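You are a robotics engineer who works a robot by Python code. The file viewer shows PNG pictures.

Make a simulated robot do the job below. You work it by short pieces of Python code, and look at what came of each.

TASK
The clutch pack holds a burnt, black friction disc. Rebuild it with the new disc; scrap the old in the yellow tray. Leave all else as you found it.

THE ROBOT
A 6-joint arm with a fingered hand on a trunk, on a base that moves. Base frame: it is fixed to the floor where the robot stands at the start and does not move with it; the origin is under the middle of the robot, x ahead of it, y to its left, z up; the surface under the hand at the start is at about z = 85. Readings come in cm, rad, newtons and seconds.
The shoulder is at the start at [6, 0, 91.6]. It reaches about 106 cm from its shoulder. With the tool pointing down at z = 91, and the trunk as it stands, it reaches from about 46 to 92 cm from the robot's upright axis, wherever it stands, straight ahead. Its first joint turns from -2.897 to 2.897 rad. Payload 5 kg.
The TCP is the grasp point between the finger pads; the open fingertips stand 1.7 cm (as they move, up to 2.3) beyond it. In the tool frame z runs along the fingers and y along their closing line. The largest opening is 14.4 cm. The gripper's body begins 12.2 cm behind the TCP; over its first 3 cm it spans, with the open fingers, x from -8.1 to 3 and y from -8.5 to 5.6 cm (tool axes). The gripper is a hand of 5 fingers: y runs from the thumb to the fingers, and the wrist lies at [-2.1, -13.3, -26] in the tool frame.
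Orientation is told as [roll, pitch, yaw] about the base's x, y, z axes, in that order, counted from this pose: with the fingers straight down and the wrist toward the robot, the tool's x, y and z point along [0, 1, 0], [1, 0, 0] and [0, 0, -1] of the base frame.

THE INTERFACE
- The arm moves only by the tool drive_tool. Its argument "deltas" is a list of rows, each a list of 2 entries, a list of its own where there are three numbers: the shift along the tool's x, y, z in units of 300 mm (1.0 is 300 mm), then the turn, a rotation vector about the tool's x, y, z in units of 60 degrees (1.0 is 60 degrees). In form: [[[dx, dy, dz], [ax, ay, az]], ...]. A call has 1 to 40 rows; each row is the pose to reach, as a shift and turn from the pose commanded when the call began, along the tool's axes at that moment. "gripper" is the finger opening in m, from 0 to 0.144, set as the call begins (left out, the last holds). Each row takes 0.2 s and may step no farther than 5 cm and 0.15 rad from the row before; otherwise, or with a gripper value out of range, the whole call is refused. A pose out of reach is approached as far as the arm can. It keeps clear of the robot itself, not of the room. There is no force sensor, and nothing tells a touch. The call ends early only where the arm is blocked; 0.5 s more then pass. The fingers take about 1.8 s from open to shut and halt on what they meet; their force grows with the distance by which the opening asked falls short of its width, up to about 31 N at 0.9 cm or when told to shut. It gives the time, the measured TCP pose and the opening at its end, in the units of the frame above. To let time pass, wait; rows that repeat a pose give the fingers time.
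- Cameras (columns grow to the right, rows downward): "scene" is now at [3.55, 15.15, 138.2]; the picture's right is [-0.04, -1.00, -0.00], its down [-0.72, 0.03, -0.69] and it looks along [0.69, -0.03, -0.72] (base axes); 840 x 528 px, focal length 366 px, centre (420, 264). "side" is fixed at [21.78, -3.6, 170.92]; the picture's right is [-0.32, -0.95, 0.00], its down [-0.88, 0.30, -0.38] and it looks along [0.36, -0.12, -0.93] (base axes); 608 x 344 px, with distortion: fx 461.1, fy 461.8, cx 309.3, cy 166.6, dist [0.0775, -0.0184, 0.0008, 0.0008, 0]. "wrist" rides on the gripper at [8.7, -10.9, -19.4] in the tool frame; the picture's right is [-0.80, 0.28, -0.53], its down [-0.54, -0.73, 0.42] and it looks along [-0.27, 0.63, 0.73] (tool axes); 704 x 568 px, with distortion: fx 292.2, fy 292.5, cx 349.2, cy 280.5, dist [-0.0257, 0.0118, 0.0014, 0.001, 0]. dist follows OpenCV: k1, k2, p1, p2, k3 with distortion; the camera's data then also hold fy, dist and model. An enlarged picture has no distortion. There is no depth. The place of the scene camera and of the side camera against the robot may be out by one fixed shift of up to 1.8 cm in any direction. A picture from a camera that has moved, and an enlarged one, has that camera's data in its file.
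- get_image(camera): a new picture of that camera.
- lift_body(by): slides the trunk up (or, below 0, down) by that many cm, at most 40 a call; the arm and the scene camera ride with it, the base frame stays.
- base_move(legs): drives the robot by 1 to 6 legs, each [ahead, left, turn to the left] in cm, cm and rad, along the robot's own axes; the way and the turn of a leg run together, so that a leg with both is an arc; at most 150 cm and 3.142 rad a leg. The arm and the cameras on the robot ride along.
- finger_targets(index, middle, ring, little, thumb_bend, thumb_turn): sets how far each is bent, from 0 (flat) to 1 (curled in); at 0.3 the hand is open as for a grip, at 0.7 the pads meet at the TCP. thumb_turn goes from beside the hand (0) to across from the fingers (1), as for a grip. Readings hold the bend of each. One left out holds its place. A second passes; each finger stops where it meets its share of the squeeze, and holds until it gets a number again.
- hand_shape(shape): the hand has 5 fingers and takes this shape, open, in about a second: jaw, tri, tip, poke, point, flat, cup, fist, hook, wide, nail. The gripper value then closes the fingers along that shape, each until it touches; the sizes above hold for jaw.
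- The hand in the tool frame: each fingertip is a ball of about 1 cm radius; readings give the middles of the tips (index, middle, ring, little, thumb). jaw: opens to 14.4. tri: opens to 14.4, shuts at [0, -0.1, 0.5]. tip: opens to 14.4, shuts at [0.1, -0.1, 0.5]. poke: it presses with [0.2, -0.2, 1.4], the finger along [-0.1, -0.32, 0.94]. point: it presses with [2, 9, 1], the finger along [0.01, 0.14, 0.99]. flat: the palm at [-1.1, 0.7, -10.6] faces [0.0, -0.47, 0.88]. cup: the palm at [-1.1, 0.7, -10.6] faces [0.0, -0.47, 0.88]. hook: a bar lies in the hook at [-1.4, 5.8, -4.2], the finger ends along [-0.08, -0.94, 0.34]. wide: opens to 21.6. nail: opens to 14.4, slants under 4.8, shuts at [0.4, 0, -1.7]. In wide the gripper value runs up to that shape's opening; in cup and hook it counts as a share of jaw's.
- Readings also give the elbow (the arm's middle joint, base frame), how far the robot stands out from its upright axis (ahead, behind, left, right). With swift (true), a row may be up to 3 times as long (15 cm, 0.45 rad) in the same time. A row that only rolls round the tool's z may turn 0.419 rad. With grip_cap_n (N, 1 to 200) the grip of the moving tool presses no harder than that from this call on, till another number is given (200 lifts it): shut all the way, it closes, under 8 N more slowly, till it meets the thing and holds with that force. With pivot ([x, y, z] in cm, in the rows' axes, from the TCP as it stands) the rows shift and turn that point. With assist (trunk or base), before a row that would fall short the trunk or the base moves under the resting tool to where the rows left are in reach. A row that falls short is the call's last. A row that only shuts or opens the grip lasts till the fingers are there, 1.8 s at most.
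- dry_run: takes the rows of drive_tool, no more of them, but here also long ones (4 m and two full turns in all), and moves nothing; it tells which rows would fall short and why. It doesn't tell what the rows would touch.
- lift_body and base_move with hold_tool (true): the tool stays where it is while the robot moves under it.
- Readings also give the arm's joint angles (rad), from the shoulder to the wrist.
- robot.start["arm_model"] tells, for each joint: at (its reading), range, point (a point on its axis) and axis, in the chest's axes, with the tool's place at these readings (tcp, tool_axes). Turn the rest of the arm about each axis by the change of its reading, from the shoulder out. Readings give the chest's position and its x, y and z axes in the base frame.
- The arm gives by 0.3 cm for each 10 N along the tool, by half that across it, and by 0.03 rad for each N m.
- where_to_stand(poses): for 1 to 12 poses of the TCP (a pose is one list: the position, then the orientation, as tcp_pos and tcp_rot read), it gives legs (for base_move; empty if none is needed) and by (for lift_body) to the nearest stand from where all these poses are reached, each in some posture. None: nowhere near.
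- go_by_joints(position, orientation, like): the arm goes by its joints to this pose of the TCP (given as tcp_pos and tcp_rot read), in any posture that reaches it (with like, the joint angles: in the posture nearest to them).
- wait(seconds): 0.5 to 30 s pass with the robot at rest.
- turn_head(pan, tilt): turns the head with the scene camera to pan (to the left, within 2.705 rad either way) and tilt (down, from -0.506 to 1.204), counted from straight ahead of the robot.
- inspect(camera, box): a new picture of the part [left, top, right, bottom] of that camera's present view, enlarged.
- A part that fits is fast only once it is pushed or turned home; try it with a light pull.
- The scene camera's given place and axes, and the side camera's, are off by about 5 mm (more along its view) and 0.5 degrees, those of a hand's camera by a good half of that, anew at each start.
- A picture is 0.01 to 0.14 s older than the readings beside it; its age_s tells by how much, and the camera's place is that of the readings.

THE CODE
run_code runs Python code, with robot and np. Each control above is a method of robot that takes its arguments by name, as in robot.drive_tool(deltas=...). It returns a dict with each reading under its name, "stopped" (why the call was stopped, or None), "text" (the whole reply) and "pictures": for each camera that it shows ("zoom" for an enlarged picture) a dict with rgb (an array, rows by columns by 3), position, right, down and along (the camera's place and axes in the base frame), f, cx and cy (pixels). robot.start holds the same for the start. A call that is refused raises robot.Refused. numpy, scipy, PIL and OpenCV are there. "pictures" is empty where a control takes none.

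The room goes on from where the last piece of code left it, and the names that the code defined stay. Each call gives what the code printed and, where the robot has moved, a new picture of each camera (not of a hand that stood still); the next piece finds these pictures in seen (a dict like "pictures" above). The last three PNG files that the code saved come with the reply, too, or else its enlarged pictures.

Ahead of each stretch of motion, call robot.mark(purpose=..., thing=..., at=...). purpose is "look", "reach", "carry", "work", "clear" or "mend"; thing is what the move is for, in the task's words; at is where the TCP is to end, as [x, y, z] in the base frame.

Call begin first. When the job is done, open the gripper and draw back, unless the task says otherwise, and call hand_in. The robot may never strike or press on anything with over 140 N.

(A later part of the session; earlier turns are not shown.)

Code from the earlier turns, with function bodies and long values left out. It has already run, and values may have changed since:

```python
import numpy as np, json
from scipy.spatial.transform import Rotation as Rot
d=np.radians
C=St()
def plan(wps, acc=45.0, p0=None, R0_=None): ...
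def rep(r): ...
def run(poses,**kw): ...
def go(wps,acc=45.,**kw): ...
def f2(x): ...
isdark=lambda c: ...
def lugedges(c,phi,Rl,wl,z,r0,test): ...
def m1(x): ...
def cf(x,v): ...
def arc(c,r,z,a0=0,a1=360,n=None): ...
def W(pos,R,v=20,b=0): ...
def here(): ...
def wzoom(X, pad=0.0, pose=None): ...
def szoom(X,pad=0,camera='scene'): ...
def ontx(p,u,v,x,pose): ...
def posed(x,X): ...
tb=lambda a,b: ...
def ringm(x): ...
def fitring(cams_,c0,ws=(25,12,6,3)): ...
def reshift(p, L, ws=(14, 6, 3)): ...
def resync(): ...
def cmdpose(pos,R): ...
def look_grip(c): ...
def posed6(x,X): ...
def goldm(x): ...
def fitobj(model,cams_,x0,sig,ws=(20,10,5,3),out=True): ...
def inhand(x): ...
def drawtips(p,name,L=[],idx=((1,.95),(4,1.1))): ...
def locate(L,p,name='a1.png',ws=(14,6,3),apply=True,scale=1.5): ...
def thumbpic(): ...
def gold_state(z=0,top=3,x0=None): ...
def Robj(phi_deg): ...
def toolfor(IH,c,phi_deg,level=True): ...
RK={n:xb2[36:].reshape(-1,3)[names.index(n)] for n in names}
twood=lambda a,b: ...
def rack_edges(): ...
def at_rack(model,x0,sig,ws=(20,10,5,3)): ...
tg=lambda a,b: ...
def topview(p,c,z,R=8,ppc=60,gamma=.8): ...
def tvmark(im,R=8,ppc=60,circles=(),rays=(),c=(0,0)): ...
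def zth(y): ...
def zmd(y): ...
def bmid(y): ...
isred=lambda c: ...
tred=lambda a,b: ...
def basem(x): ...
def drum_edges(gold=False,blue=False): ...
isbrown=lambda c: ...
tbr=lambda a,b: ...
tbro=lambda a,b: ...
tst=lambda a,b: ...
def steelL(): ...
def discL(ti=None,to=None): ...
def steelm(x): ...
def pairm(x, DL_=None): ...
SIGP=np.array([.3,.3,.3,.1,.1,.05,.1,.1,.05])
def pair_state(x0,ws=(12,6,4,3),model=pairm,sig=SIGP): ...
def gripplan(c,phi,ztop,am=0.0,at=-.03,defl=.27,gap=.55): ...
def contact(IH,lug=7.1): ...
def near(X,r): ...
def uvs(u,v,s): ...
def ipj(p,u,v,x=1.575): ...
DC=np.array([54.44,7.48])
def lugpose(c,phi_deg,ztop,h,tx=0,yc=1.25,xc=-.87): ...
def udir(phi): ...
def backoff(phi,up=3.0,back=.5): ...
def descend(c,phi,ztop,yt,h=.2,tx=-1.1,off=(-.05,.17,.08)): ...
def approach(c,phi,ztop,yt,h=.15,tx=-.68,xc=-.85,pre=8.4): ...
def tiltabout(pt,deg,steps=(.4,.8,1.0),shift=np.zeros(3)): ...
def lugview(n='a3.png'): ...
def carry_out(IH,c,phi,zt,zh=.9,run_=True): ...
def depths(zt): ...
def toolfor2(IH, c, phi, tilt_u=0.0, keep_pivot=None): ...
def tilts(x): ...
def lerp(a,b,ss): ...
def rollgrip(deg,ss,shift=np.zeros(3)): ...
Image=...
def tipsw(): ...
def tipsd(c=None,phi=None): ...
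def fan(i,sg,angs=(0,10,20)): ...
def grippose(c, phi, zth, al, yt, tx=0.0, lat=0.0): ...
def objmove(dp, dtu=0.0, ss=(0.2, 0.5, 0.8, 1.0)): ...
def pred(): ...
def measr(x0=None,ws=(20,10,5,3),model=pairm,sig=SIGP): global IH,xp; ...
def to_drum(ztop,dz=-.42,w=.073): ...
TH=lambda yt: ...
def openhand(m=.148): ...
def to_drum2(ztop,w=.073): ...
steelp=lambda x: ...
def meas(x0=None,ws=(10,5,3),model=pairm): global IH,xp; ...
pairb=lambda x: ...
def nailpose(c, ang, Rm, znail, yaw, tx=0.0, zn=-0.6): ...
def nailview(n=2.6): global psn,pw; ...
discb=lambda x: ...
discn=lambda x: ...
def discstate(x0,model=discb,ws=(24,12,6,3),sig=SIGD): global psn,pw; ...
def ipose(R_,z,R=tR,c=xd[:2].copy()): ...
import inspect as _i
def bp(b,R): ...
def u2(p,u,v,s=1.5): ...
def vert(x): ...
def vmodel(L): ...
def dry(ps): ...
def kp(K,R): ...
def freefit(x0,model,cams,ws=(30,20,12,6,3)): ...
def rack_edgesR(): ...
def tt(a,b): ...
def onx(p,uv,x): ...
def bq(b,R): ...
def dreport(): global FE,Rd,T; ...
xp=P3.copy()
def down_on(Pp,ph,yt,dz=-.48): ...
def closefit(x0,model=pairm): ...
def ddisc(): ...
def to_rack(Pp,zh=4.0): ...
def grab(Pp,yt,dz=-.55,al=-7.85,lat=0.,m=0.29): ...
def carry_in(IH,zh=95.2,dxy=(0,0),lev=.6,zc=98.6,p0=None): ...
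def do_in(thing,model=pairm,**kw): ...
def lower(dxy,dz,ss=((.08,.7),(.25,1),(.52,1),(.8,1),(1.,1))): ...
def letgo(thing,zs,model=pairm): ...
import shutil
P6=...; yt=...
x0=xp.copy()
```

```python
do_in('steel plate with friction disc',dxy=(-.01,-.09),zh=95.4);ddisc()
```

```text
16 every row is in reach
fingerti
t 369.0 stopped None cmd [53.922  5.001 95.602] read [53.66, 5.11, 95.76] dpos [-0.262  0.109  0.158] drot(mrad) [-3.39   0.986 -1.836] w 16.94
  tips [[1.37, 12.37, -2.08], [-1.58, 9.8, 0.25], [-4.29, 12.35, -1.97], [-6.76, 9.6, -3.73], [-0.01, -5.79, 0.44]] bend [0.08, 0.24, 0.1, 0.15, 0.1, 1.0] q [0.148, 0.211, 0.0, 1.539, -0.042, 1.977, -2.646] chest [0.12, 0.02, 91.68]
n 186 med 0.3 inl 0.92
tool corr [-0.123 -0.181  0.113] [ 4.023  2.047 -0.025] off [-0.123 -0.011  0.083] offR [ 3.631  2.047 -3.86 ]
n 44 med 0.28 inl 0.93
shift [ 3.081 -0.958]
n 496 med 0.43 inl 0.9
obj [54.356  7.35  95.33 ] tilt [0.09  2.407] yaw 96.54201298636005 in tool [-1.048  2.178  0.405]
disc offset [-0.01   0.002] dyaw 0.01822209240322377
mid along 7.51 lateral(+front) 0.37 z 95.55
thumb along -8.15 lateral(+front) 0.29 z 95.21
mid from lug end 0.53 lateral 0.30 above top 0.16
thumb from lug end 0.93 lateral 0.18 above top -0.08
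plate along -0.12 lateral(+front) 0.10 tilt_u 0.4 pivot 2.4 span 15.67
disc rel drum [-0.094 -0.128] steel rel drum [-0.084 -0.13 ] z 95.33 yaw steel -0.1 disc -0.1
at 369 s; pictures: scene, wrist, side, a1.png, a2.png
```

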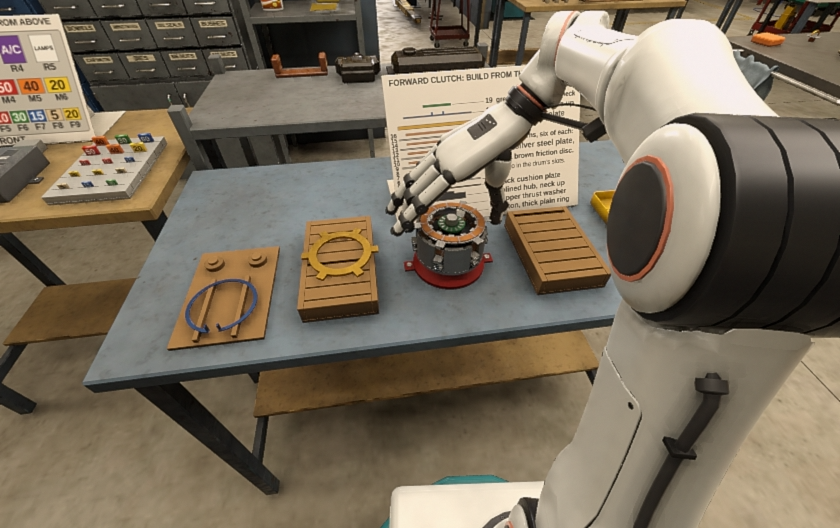

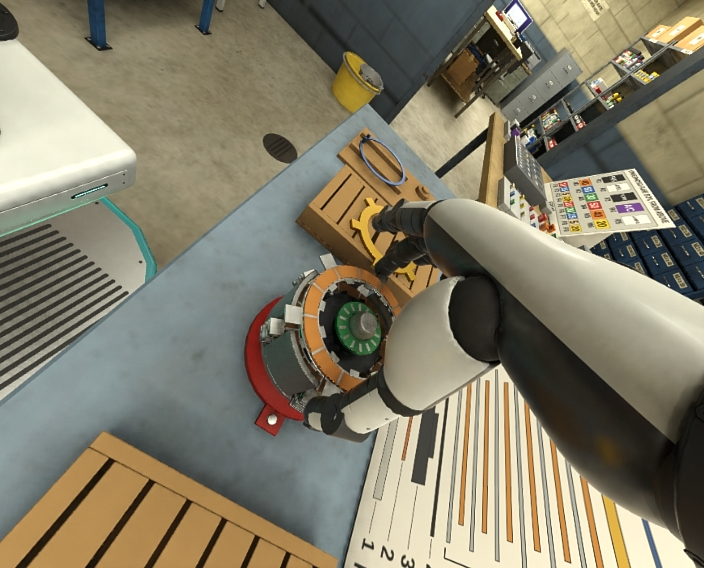

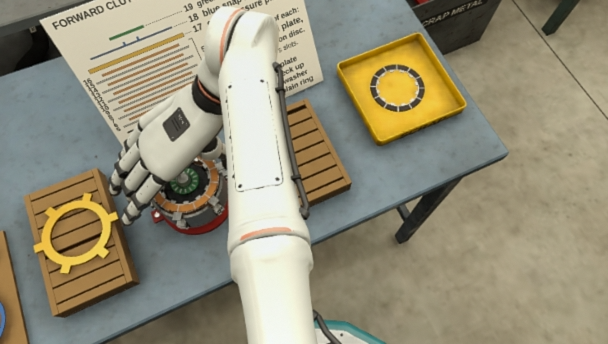

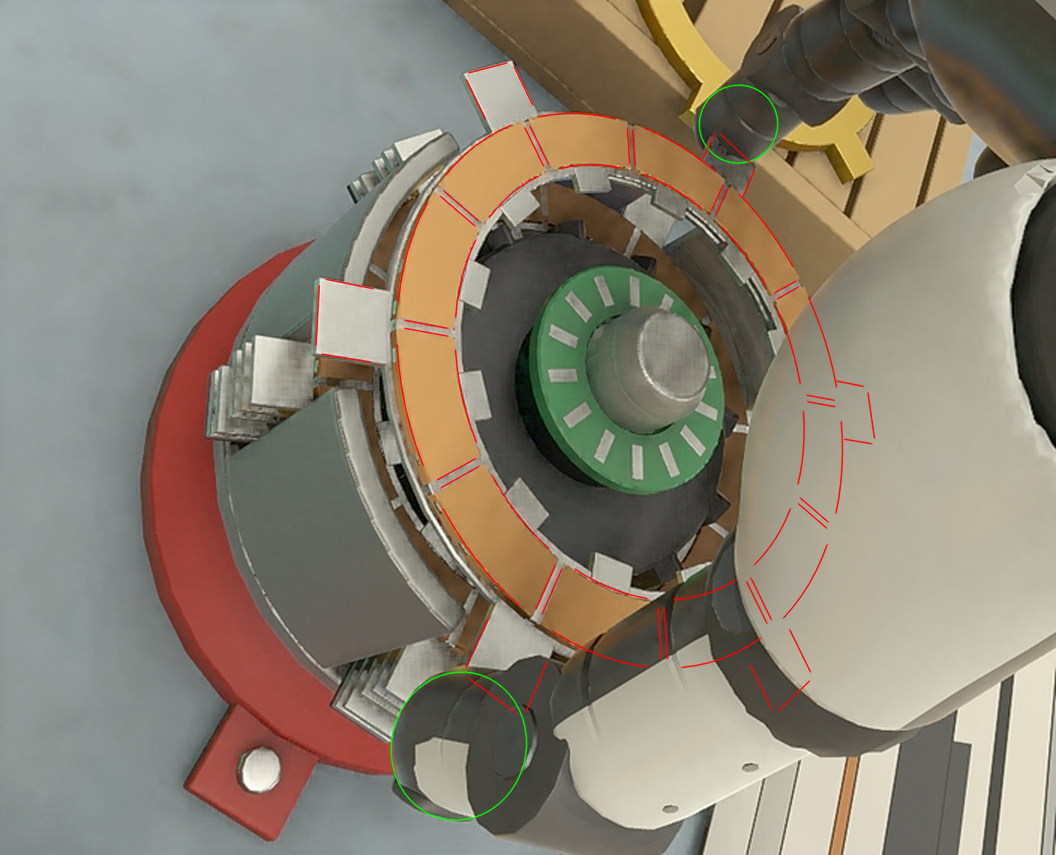

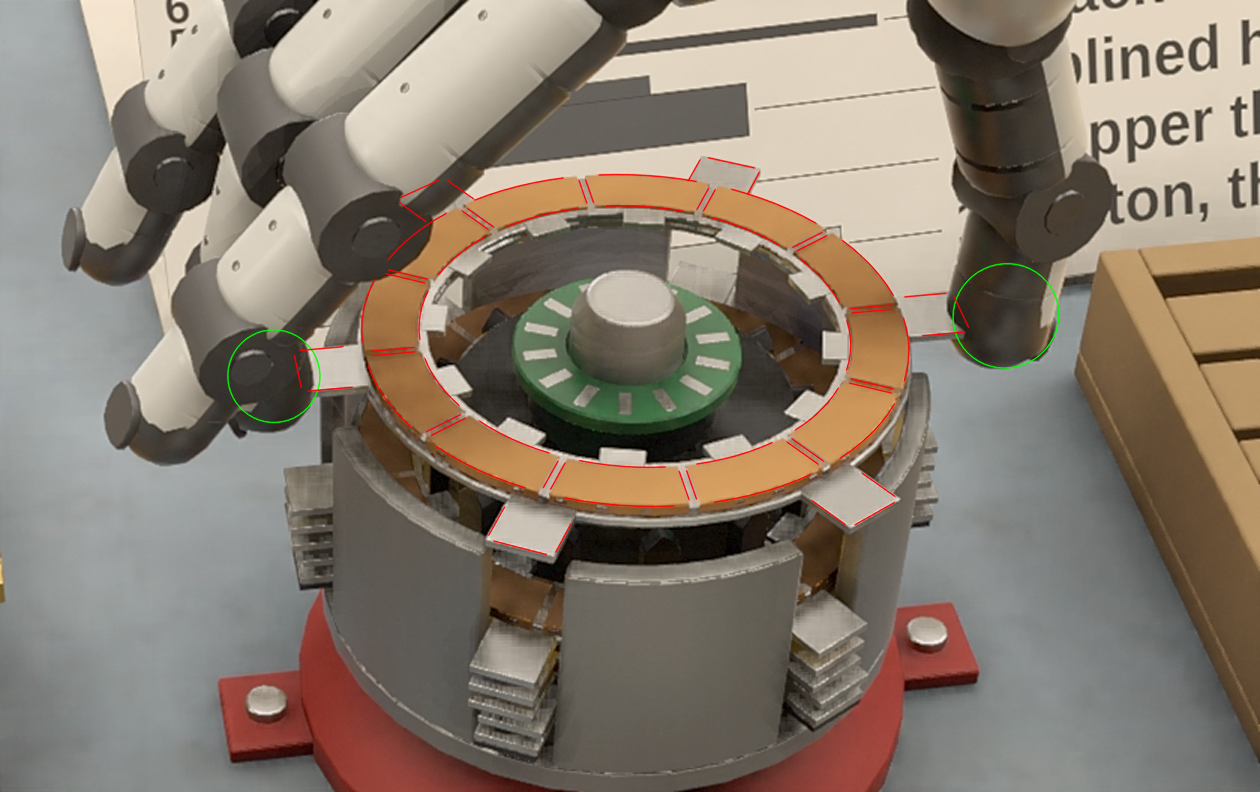

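```python
robot.mark(purpose='carry',thing='steel plate with friction disc',at=list(np.round(C.p-[0,0,2.5],1)))
lower([.09,.13],1.4)
meas(pred(),ws=(14,8,5,3));ddisc()
e=-(xp[:2]-DC[:2])-xp[6:8]*.42
if abs(xp[2]-93.92)<.22 and np.abs(e).max()<.15:
    print('corr',e);lower(e,xp[2]-92.85,ss=((.03,1),(.2,1),(.48,1),(.8,1),(1.,1)))
    meas(pred(),ws=(14,8,5,3));ddisc()
```

```text
t 370.3 stopped None cmd [54.012  5.131 94.202] read [53.94, 5.28, 94.35] dpos [-0.072  0.149  0.148] drot(mrad) [-3.39   0.986 -1.836] w 16.95
  tips [[1.37, 12.37, -2.08], [-1.58, 9.8, 0.25], [-4.29, 12.35, -1.97], [-6.76, 9.6, -3.73], [-0.01, -5.79, 0.44]] bend [0.08, 0.24, 0.1, 0.15, 0.1, 1.0] q [0.145, 0.222, 0.0, 1.56, -0.021, 1.939, -2.641] chest [0.12, 0.02, 91.68]
n 209 med 0.33 inl 0.91
tool corr [ 0.125  0.089 -0.061] [ 2.543  4.407 -0.033] off [0.002 0.078 0.023] offR [ 2.147  4.405 -3.868]
n 46 med 0.26 inl 0.93
shift [ 3.807 -1.347]
n 476 med 0.36 inl 0.88
obj [54.539  7.533 93.914] tilt [0.206 0.725] yaw 96.61876810891498 in tool [-1.012  2.151  0.355]
disc offset [-0.004 -0.008] dyaw 0.005159350738331113
mid along 7.71 lateral(+front) 0.13 z 94.08
thumb along -7.96 lateral(+front) 0.06 z 93.76
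mid from lug end 0.57 lateral 0.25 above top 0.12
thumb from lug end 0.90 lateral 0.15 above top -0.12
plate along 0.04 lateral(+front) -0.10 tilt_u 0.3 pivot 0.7 span 15.67
disc rel drum [0.096 0.045] steel rel drum [0.099 0.053] z 93.91 yaw steel -0.0 disc -0.0
corr [-0.098 -0.05 ]
t 371.6 stopped None cmd [53.914  5.081 93.139] read [53.81, 5.22, 93.13] dpos [-0.104  0.139 -0.009] drot(mrad) [-3.834  2.936 -1.835] w 16.95
  tips [[1.37, 12.37, -2.08], [-1.58, 9.8, 0.25], [-4.29, 12.35, -1.97], [-6.76, 9.6, -3.73], [-0.01, -5.79, 0.44]] bend [0.08, 0.24, 0.1, 0.15, 0.1, 1.0] q [0.143, 0.223, 0.0, 1.587, -0.005, 1.906, -2.637] chest [0.13, 0.02, 91.68]
n 143 med 0.26 inl 0.92
tool corr [-0.027  0.083 -0.036] [ 2.1    0.344 -0.018] off [-0.026  0.161 -0.013] offR [ 1.269  2.291 -3.848]
n 28 med 0.3 inl 0.96
shift [ 3.952 -1.389]
n 378 med 0.35 inl 0.94
obj [54.435  7.57  92.791] tilt [-0.041  2.664] yaw 96.63391816455866 in tool [-1.032  2.15   0.378]
disc offset [ 0.    -0.005] dyaw 0.0010432546789603716
mid along 7.75 lateral(+front) 0.26 z 92.97
thumb along -7.91 lateral(+front) 0.18 z 92.66
mid from lug end 0.56 lateral 0.27 above top 0.13
thumb from lug end 0.90 lateral 0.17 above top -0.10
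plate along 0.09 lateral(+front) -0.01 tilt_u 0.3 pivot 2.7 span 15.67
disc rel drum [-0.004  0.085] steel rel drum [-0.005  0.09 ] z 92.79 yaw steel -0.0 disc -0.0
at 372 s; pictures: scene, wrist, side, a1.png, a2.png
```

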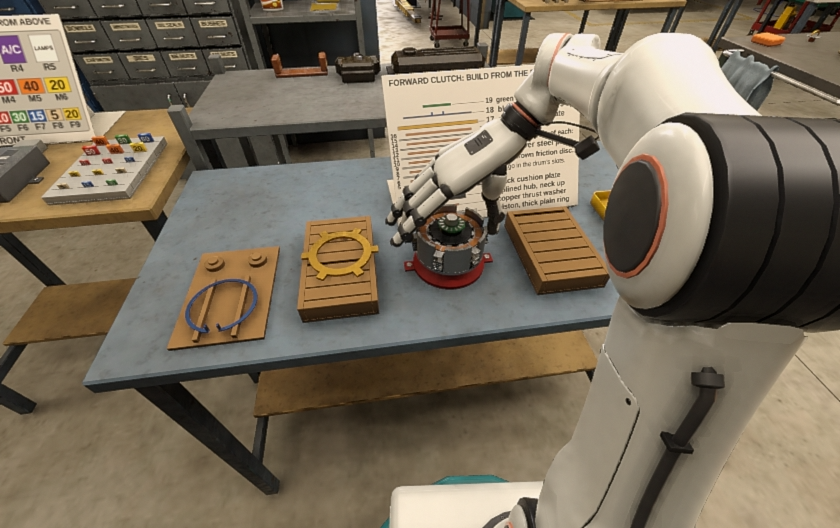

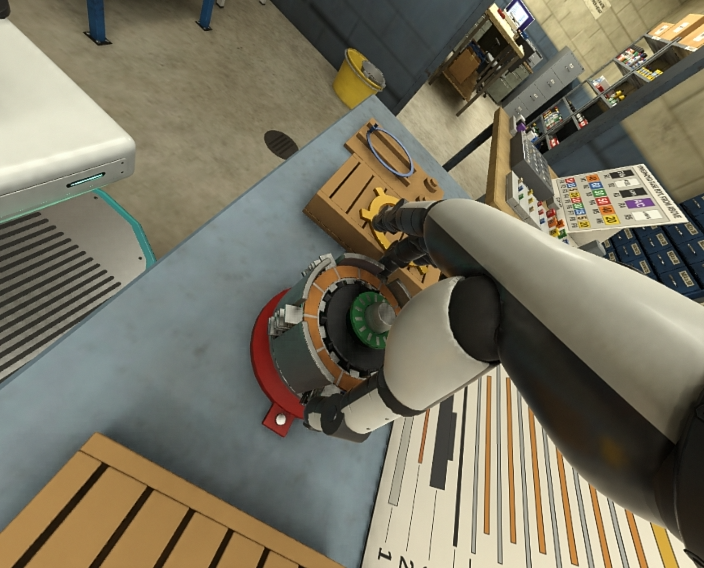

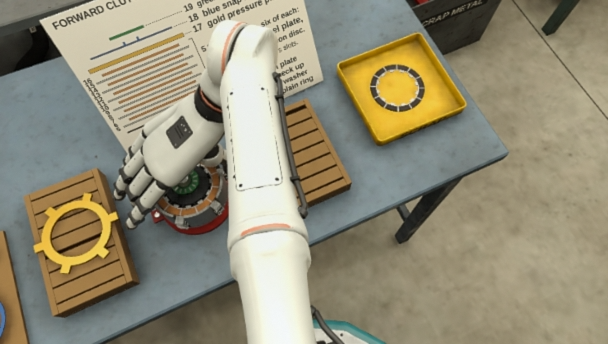

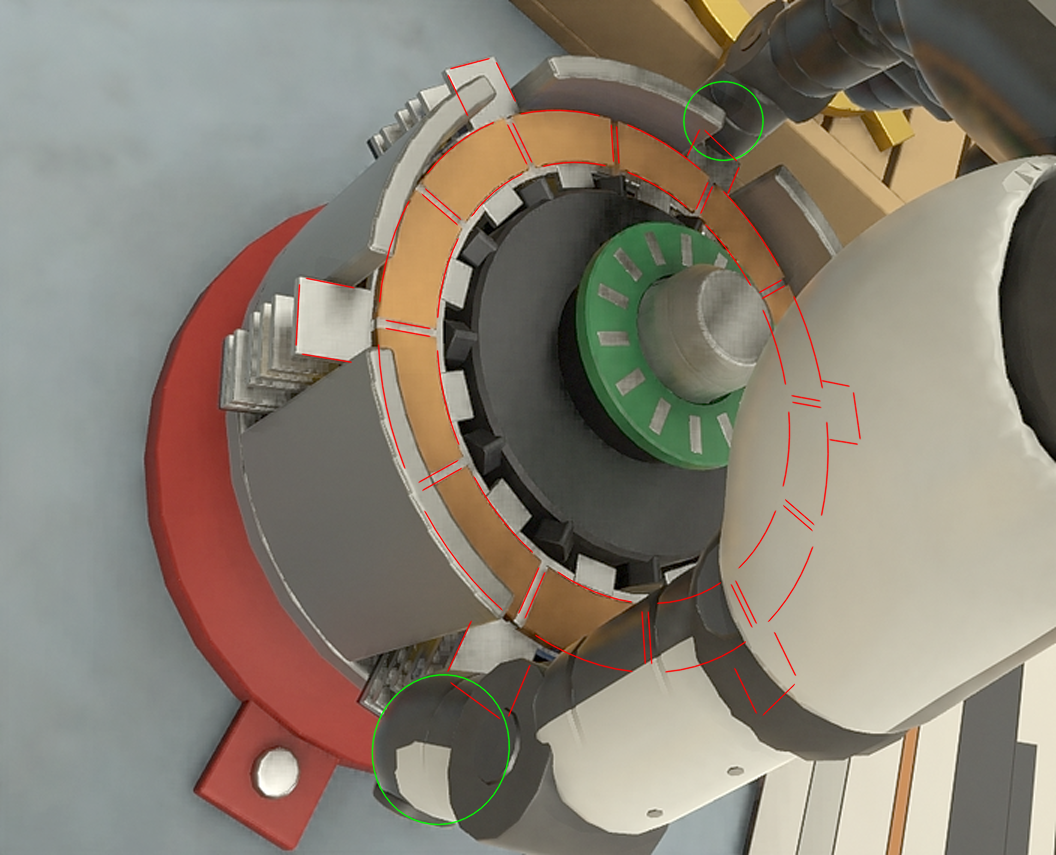

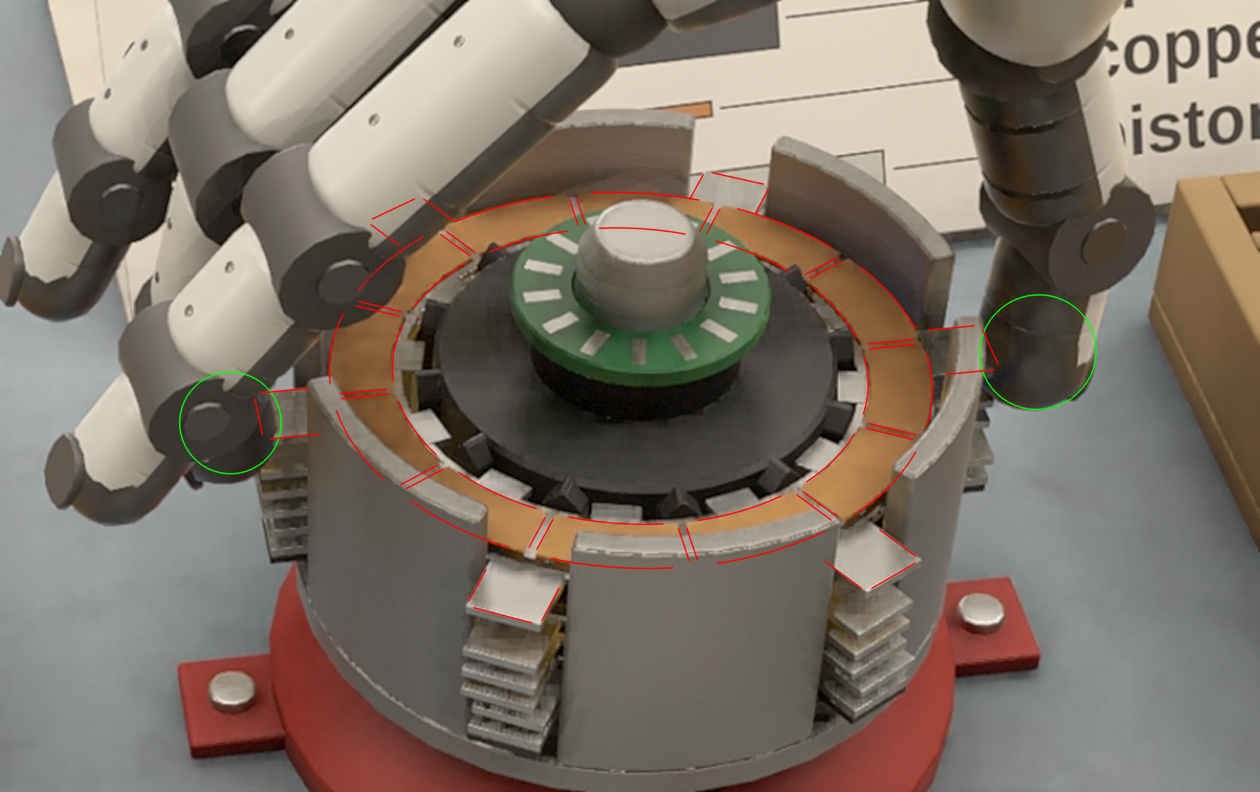

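```python
letgo('steel plate with friction disc',92.5);ddisc()
ok=abs(xp[2]-92.5)<.1 and np.abs(xp[3:5]).max()<.012
shutil.copy('a2.png','b2.png')
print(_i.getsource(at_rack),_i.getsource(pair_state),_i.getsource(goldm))
G=np.r_[53.47,27.85,89.47,0,0,d(96.3)]
if ok:
    ph=96.3;C.off=np.array([-.04,.17,.06]);C.offR=Rot.from_rotvec([.001,-.001,-.005]).as_matrix()
    pre,Rg=grippose(G,ph,G[2]-.4,-8.55,-4.8)
    robot.mark(purpose='reach',thing='gold pressure plate',at=list(np.round(pre,1)))
    run(plan([W(np.r_[pre[0],pre[1]-4,98.7],Rg,18,3.5),W(pre+[0,0,4],Rg,14)],acc=35),gripper=.073)
    yt=openhand(.148)
    xp,IH=at_rack(goldm,G.copy(),SIGP[:6],ws=(12,8,5,3));contact(IH);G=xp.copy()
    Image.open('b2.png').save('a3.png')
```

```text
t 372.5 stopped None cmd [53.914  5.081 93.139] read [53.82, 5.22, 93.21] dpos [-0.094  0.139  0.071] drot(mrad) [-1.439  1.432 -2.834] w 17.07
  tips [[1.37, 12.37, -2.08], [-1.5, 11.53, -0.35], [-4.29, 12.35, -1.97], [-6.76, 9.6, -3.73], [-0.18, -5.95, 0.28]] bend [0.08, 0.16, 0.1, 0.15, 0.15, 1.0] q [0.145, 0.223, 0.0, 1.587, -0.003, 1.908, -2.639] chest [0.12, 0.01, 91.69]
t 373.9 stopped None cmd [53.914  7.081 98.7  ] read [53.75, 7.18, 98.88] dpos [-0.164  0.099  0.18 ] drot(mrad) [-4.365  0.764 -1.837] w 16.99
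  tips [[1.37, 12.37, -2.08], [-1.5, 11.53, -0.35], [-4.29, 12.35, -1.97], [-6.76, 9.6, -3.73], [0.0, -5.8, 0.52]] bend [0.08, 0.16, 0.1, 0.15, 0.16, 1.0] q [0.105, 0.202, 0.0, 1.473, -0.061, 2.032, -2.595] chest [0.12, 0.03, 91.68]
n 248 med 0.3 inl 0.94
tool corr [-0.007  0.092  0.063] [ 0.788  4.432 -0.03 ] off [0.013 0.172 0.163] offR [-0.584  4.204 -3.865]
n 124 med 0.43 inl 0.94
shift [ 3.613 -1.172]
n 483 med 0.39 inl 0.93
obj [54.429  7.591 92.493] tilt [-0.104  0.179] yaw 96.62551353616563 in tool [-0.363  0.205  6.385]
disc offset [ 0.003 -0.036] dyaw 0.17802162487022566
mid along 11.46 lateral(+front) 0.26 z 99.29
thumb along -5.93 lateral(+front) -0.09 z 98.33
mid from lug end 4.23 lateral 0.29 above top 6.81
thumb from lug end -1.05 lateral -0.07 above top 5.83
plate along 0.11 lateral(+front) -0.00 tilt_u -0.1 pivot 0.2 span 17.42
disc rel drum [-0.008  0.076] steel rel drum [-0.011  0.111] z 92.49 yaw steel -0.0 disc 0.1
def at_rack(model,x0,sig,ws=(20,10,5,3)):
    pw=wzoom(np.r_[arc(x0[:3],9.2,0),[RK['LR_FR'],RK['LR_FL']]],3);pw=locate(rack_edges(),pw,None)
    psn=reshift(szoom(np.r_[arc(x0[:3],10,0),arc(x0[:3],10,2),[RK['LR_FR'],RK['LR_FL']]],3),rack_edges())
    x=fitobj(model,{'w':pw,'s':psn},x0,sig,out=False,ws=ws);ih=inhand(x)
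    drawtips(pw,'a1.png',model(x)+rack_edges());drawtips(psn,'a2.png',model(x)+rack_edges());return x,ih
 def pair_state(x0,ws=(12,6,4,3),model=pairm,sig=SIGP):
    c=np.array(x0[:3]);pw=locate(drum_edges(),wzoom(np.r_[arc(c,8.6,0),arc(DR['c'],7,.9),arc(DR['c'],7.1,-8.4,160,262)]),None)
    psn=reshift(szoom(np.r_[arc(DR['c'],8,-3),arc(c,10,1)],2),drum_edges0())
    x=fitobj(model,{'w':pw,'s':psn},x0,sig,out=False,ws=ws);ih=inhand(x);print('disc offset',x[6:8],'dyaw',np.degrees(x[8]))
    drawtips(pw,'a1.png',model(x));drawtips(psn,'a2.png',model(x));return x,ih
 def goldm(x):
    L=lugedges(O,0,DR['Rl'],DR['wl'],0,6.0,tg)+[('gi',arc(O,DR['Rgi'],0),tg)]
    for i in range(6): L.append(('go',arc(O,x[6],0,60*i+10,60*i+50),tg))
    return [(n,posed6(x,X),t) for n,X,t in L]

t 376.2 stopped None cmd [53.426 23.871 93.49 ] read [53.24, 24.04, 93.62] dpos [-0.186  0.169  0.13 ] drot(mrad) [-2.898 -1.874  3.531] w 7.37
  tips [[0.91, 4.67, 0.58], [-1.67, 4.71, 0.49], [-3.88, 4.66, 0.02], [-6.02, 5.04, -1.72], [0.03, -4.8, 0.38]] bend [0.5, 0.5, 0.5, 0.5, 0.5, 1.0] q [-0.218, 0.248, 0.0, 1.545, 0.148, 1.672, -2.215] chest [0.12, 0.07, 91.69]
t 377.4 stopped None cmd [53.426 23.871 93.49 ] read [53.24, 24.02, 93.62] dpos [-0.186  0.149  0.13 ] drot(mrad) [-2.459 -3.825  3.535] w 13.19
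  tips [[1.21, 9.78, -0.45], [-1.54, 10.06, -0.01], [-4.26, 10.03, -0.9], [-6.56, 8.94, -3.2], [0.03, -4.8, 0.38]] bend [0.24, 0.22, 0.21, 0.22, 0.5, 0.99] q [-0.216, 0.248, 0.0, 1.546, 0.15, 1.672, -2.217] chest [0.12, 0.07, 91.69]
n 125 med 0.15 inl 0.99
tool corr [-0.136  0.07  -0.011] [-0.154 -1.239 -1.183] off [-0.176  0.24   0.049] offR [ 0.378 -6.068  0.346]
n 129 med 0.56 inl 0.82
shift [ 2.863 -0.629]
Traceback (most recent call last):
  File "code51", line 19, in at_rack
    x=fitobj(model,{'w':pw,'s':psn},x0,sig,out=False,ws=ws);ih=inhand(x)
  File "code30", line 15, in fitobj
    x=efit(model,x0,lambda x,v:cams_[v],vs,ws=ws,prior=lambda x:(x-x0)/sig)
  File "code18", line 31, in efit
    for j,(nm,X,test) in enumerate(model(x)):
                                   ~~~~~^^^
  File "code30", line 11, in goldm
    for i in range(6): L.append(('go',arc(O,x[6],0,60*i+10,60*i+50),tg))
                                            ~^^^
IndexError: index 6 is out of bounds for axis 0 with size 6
at 377 s; pictures: scene, wrist, side, a1.png, a2.png, b2.png
```

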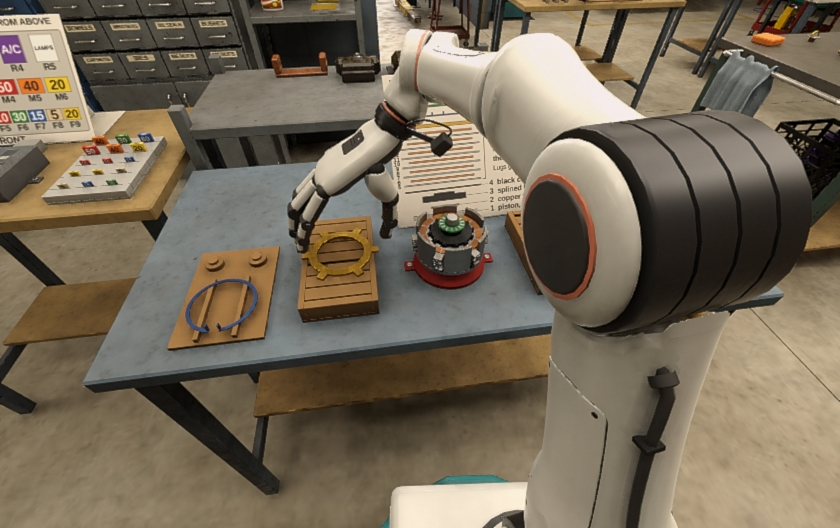

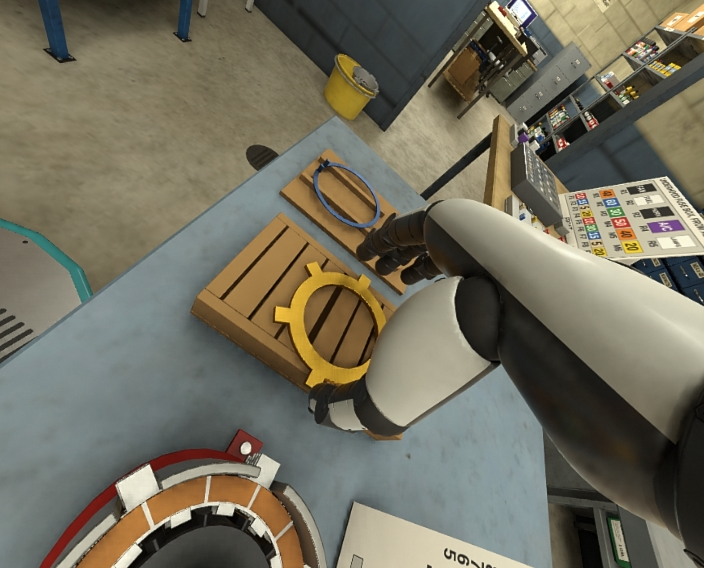

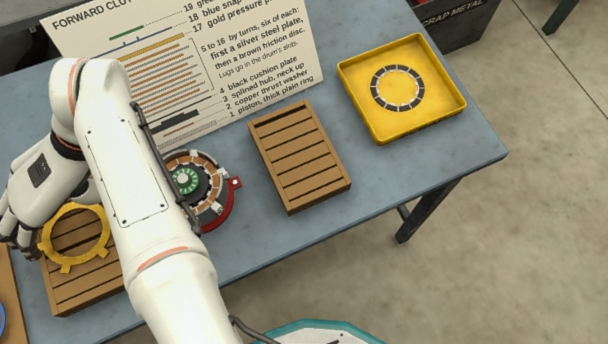

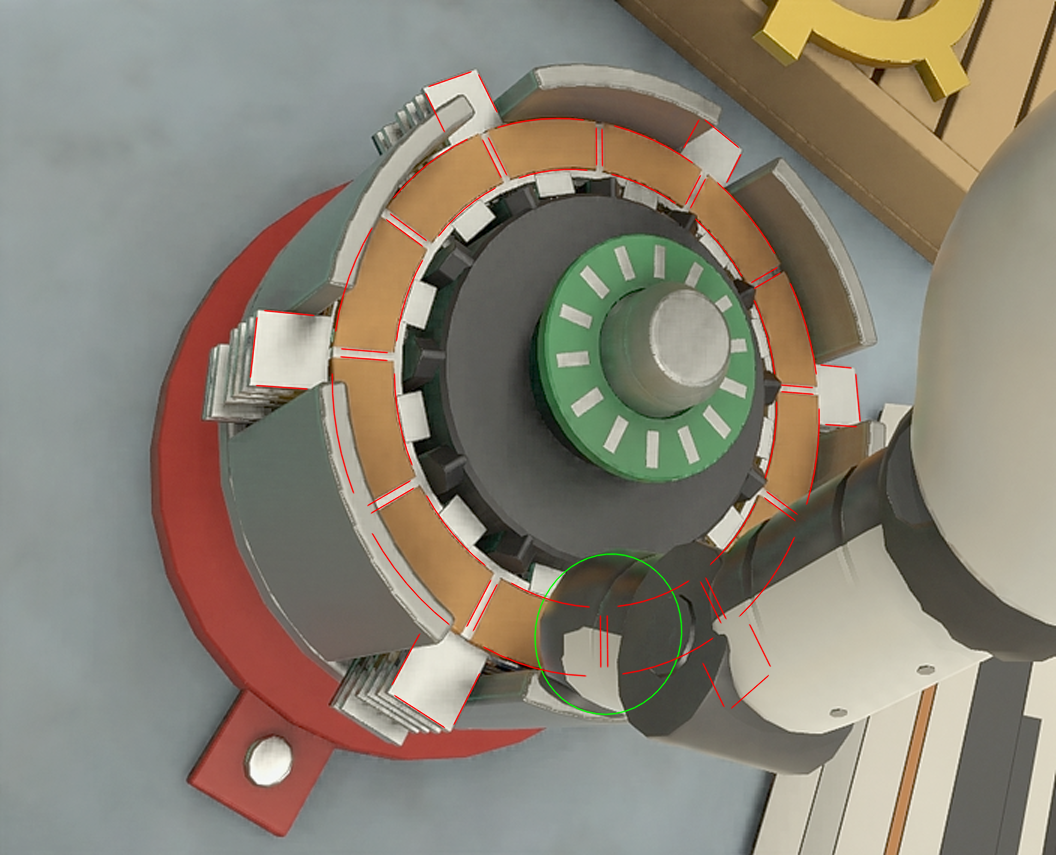

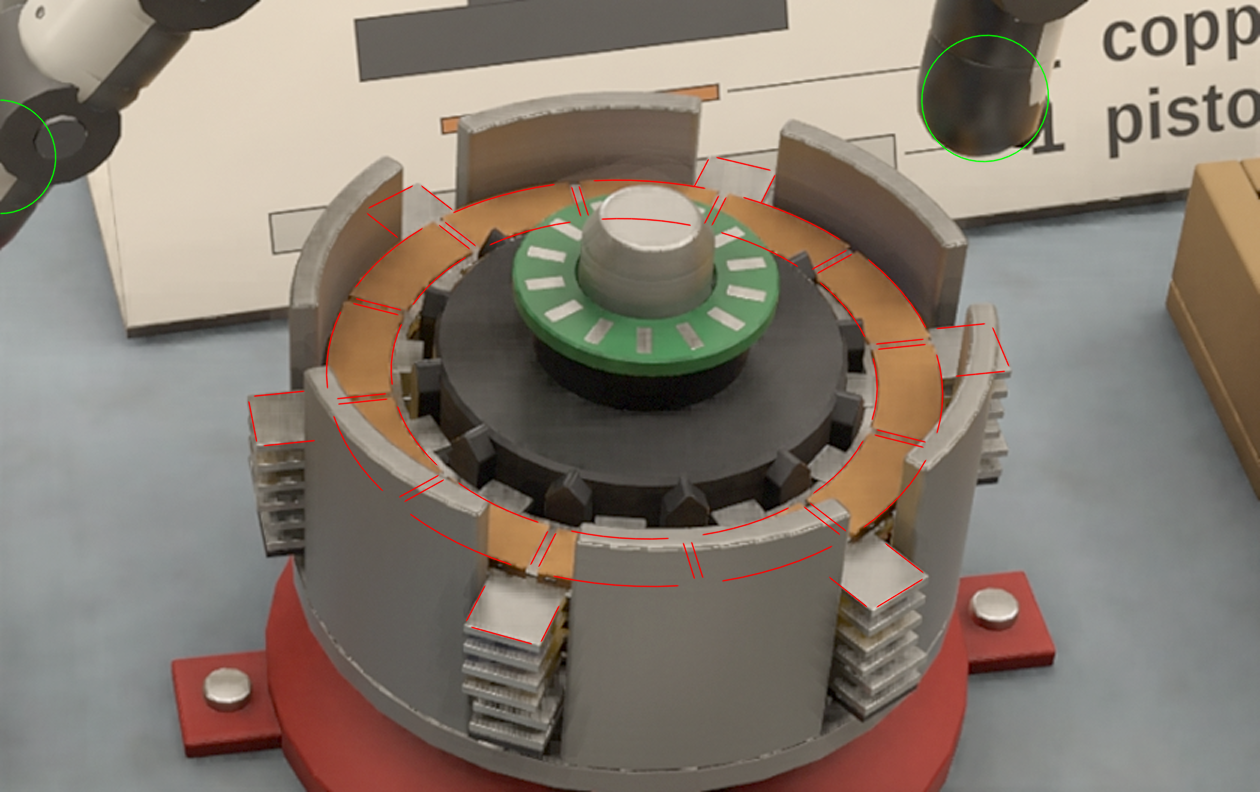

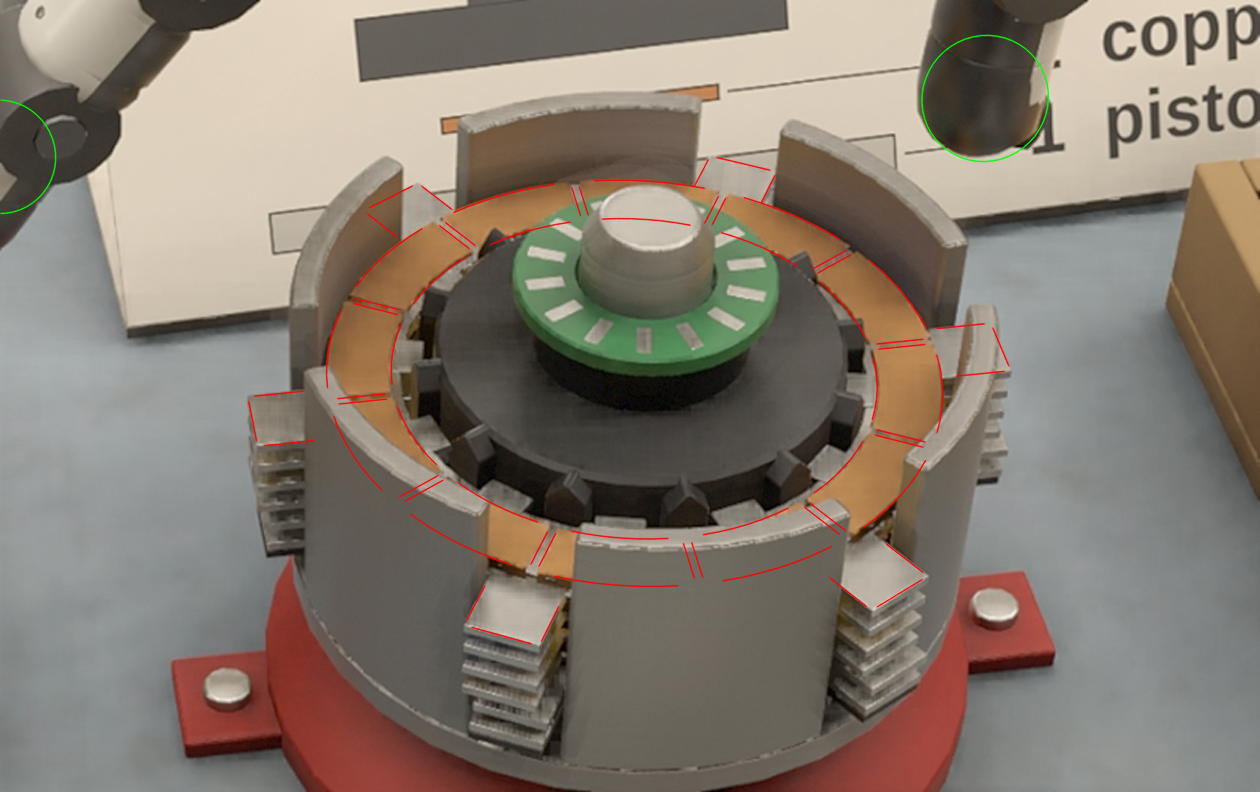

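```python
gold9=lambda x:goldm(np.r_[x[:6],5.77])
measr(np.r_[G,0,0,0],ws=(12,8,5,3),model=gold9);G=xp.copy()
nR=np.array([.1139,-.9935]);nL=np.array([-.1166,.9932])
def outside(X): return (X[:2]-RK['LR_FR'][:2])@nR,(X[:2]-RK['LR_FL'][:2])@nL
ug=udir(np.degrees(G[5]));print(outside(G[:3]-ug*7.1),outside(G[:3]+ug*7.1))
for l in C.log:
    r=l[2]
    if 47<r['t']<62: print(r['t'],l[0],r['fingertips'][1],r['fingertips'][4],r['bend'][1],r['bend'][4])
```

```text
n 124 med 0.15 inl 0.99
tool corr [ 0.002  0.002 -0.003] [-0.098 -1.245 -1.184] off [-0.174  0.241  0.046] offR [ 0.434 -6.074  0.345]
n 129 med 0.56 inl 0.82
shift [ 2.858 -0.628]
n 421 med 0.3 inl 0.96
obj [53.418 28.081 89.457] tilt [-0.202 -0.015] yaw 96.45898664264465 in tool [-1.009  3.843  4.077]
mid from lug end -0.87 lateral 0.16 above top 4.10
thumb from lug end 1.61 lateral 0.13 above top 3.68
disc [0. 0.] [0.] tilt_u -0.2 pivot 0.0 span 14.95
[[52.559 34.266 93.537]
 [54.272 19.422 93.164]]
(np.float64(0.9331951214137483), np.float64(-14.070230671331785)) (np.float64(-13.266900403044009), np.float64(0.12994483496138814))
47.5 [53.926  5.708 96.89 ] [-1.45, 6.89, 0.45] [0.03, -6.99, 0.54] 0.37 0.35
48.8 [53.926  5.708 96.89 ] [-1.64, 10.36, 0.22] [0.05, -7.25, 0.4] 0.21 0.17
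50.9 [53.85   6.227 93.51 ] [-1.64, 10.36, 0.22] [0.02, -7.33, 0.44] 0.21 0.12
52.2 [53.85   6.227 93.51 ] [-1.56, 8.72, 0.53] [0.02, -7.33, 0.44] 0.28 0.09
54.1 [53.85   6.227 98.11 ] [-1.56, 8.72, 0.53] [-0.05, -7.21, 0.37] 0.28 0.1
56.3 [53.807  6.47  93.51 ] [-1.63, 9.85, 0.28] [0.06, -7.43, 0.39] 0.23 0.11
57.6 [53.807  6.47  93.51 ] [-1.66, 7.96, 0.58] [-0.02, -7.78, 0.33] 0.31 0.06
58.8 [53.807  6.47  93.51 ] [-1.56, 7.88, 0.47] [-0.21, -9.01, 0.01] 0.32 0.16
60.7 [53.976  5.688 96.73 ] [-1.63, 9.94, 0.29] [-0.21, -9.16, 0.06] 0.23 0.16
61.4 [53.976  5.688 96.73 ] [-1.62, 7.33, 0.56] [-0.01, -7.2, 0.41] 0.35 0.32
at 377 s; pictures: a1.png, a2.png
```

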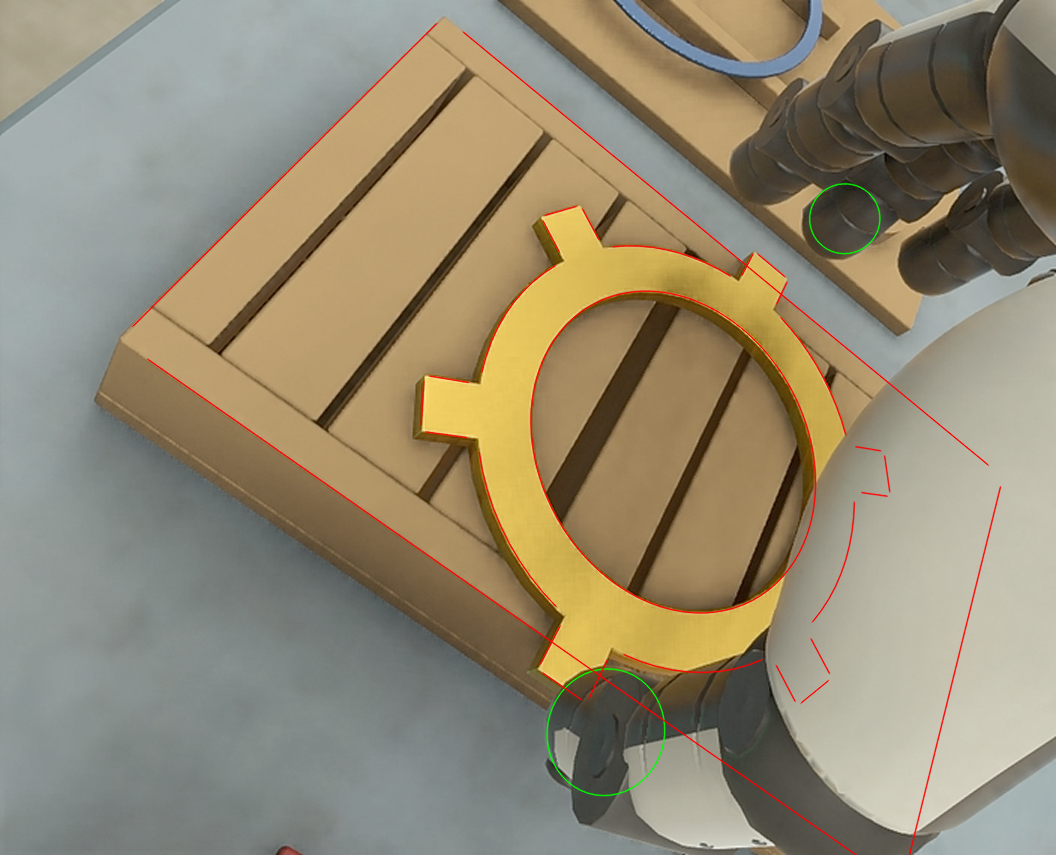

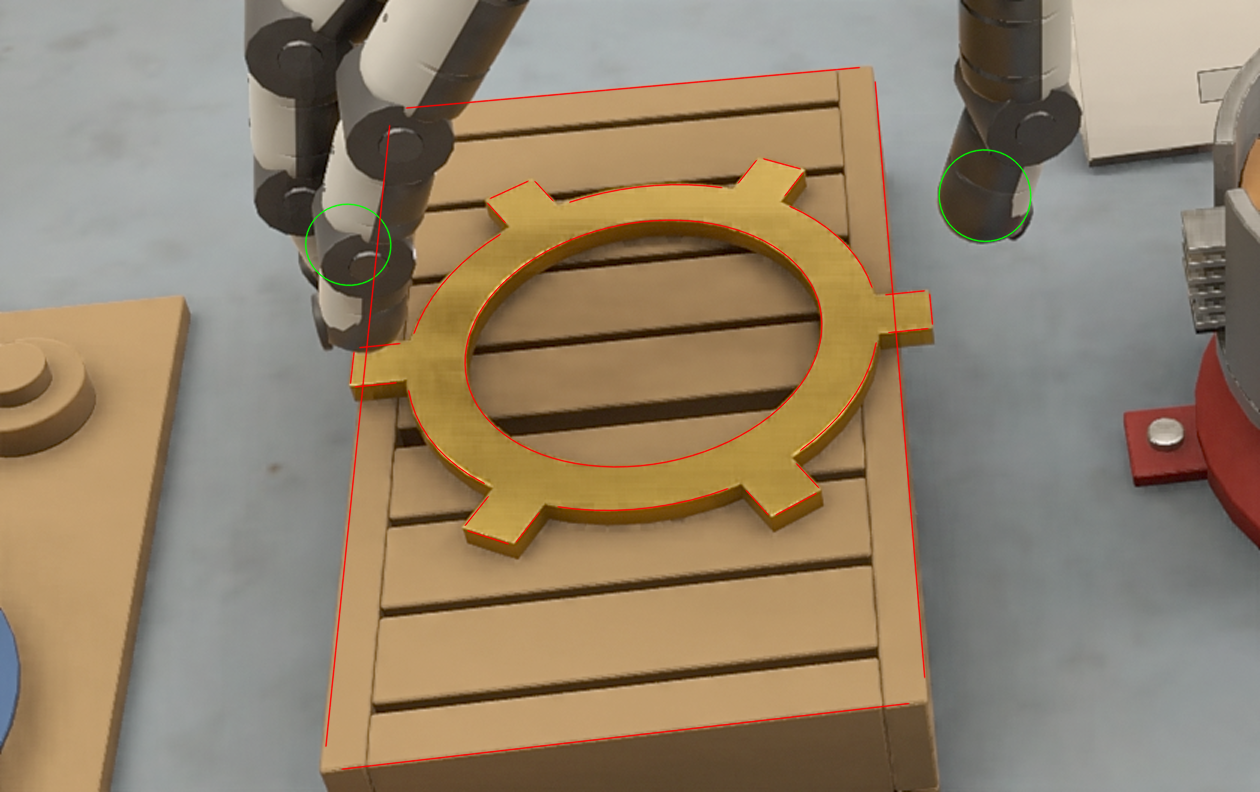

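```python
G[2]=89.465;C.off=np.array([-.13,.22,.03])
ph=np.degrees(G[5]);pre,Rg=grippose(G,ph,G[2]-.5,-8.5,yt,lat=-.04);tch,_=grippose(G,ph,G[2]-.5,-7.33,yt,lat=-.04)
robot.mark(purpose='reach',thing='gold pressure plate',at=list(np.round(tch,1)))
go([W(pre+[0,0,2.2],Rg,5,.8),W(pre+[0,0,.03],Rg,6,.25),W(tch,Rg,2)],acc=25)
robot.mark(purpose='work',thing='gold pressure plate',at=list(np.round(tch,1)))
rep(robot.finger_targets(middle=0.29))
measr(G.copy(),ws=(24,12,5,3),model=gold9)
```

```text
t 379.3 stopped None cmd [53.377 25.269 89.415] read [53.29, 25.52, 89.48] dpos [-0.087  0.251  0.065] drot(mrad) [-5.622  2.841 -3.905] w 16.05
  tips [[1.43, 12.37, -2.1], [-1.58, 12.06, -0.45], [-4.46, 12.27, -1.88], [-6.81, 9.61, -3.84], [0.02, -4.92, 0.4]] bend [0.08, 0.14, 0.1, 0.15, 0.34, 1.0] q [-0.243, 0.284, 0.0, 1.599, 0.208, 1.564, -2.196] chest [0.12, 0.07, 91.69]
t 380.4 stopped None cmd [53.377 25.269 89.415] read [53.36, 25.56, 89.55] dpos [-0.017  0.291  0.135] drot(mrad) [ 1.644  2.381 -3.895] w 16.78
  tips [[1.43, 12.37, -2.1], [-1.62, 10.04, 0.47], [-4.46, 12.27, -1.88], [-6.81, 9.61, -3.84], [-0.01, -5.6, 0.34]] bend [0.08, 0.22, 0.1, 0.15, 0.32, 1.0] q [-0.239, 0.283, 0.0, 1.6, 0.215, 1.566, -2.203] chest [-0.01, 0.13, 91.56]
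n 125 med 0.11 inl 1.0
tool corr [0.1   0.076 0.047] [-0.868 -1.4    0.05 ] off [-0.03   0.296  0.077] offR [ 3.785 -0.017 -5.837]
n 111 med 0.53 inl 0.83
shift [ 3.33  -0.684]
n 295 med 0.37 inl 0.99
obj [53.56  28.074 89.465] tilt [-0.047  0.023] yaw 96.8217216363916 in tool [-0.735  2.409  0.034]
mid from lug end 0.58 lateral -0.18 above top -0.40
thumb from lug end 0.94 lateral -0.01 above top -0.34
disc [0. 0.] [0.] tilt_u -0.0 pivot 0.0 span 15.72
[[52.823 35.723 89.059]
 [54.529 20.092 89.126]]
at 380 s; pictures: scene, wrist, side, a1.png, a2.png
```

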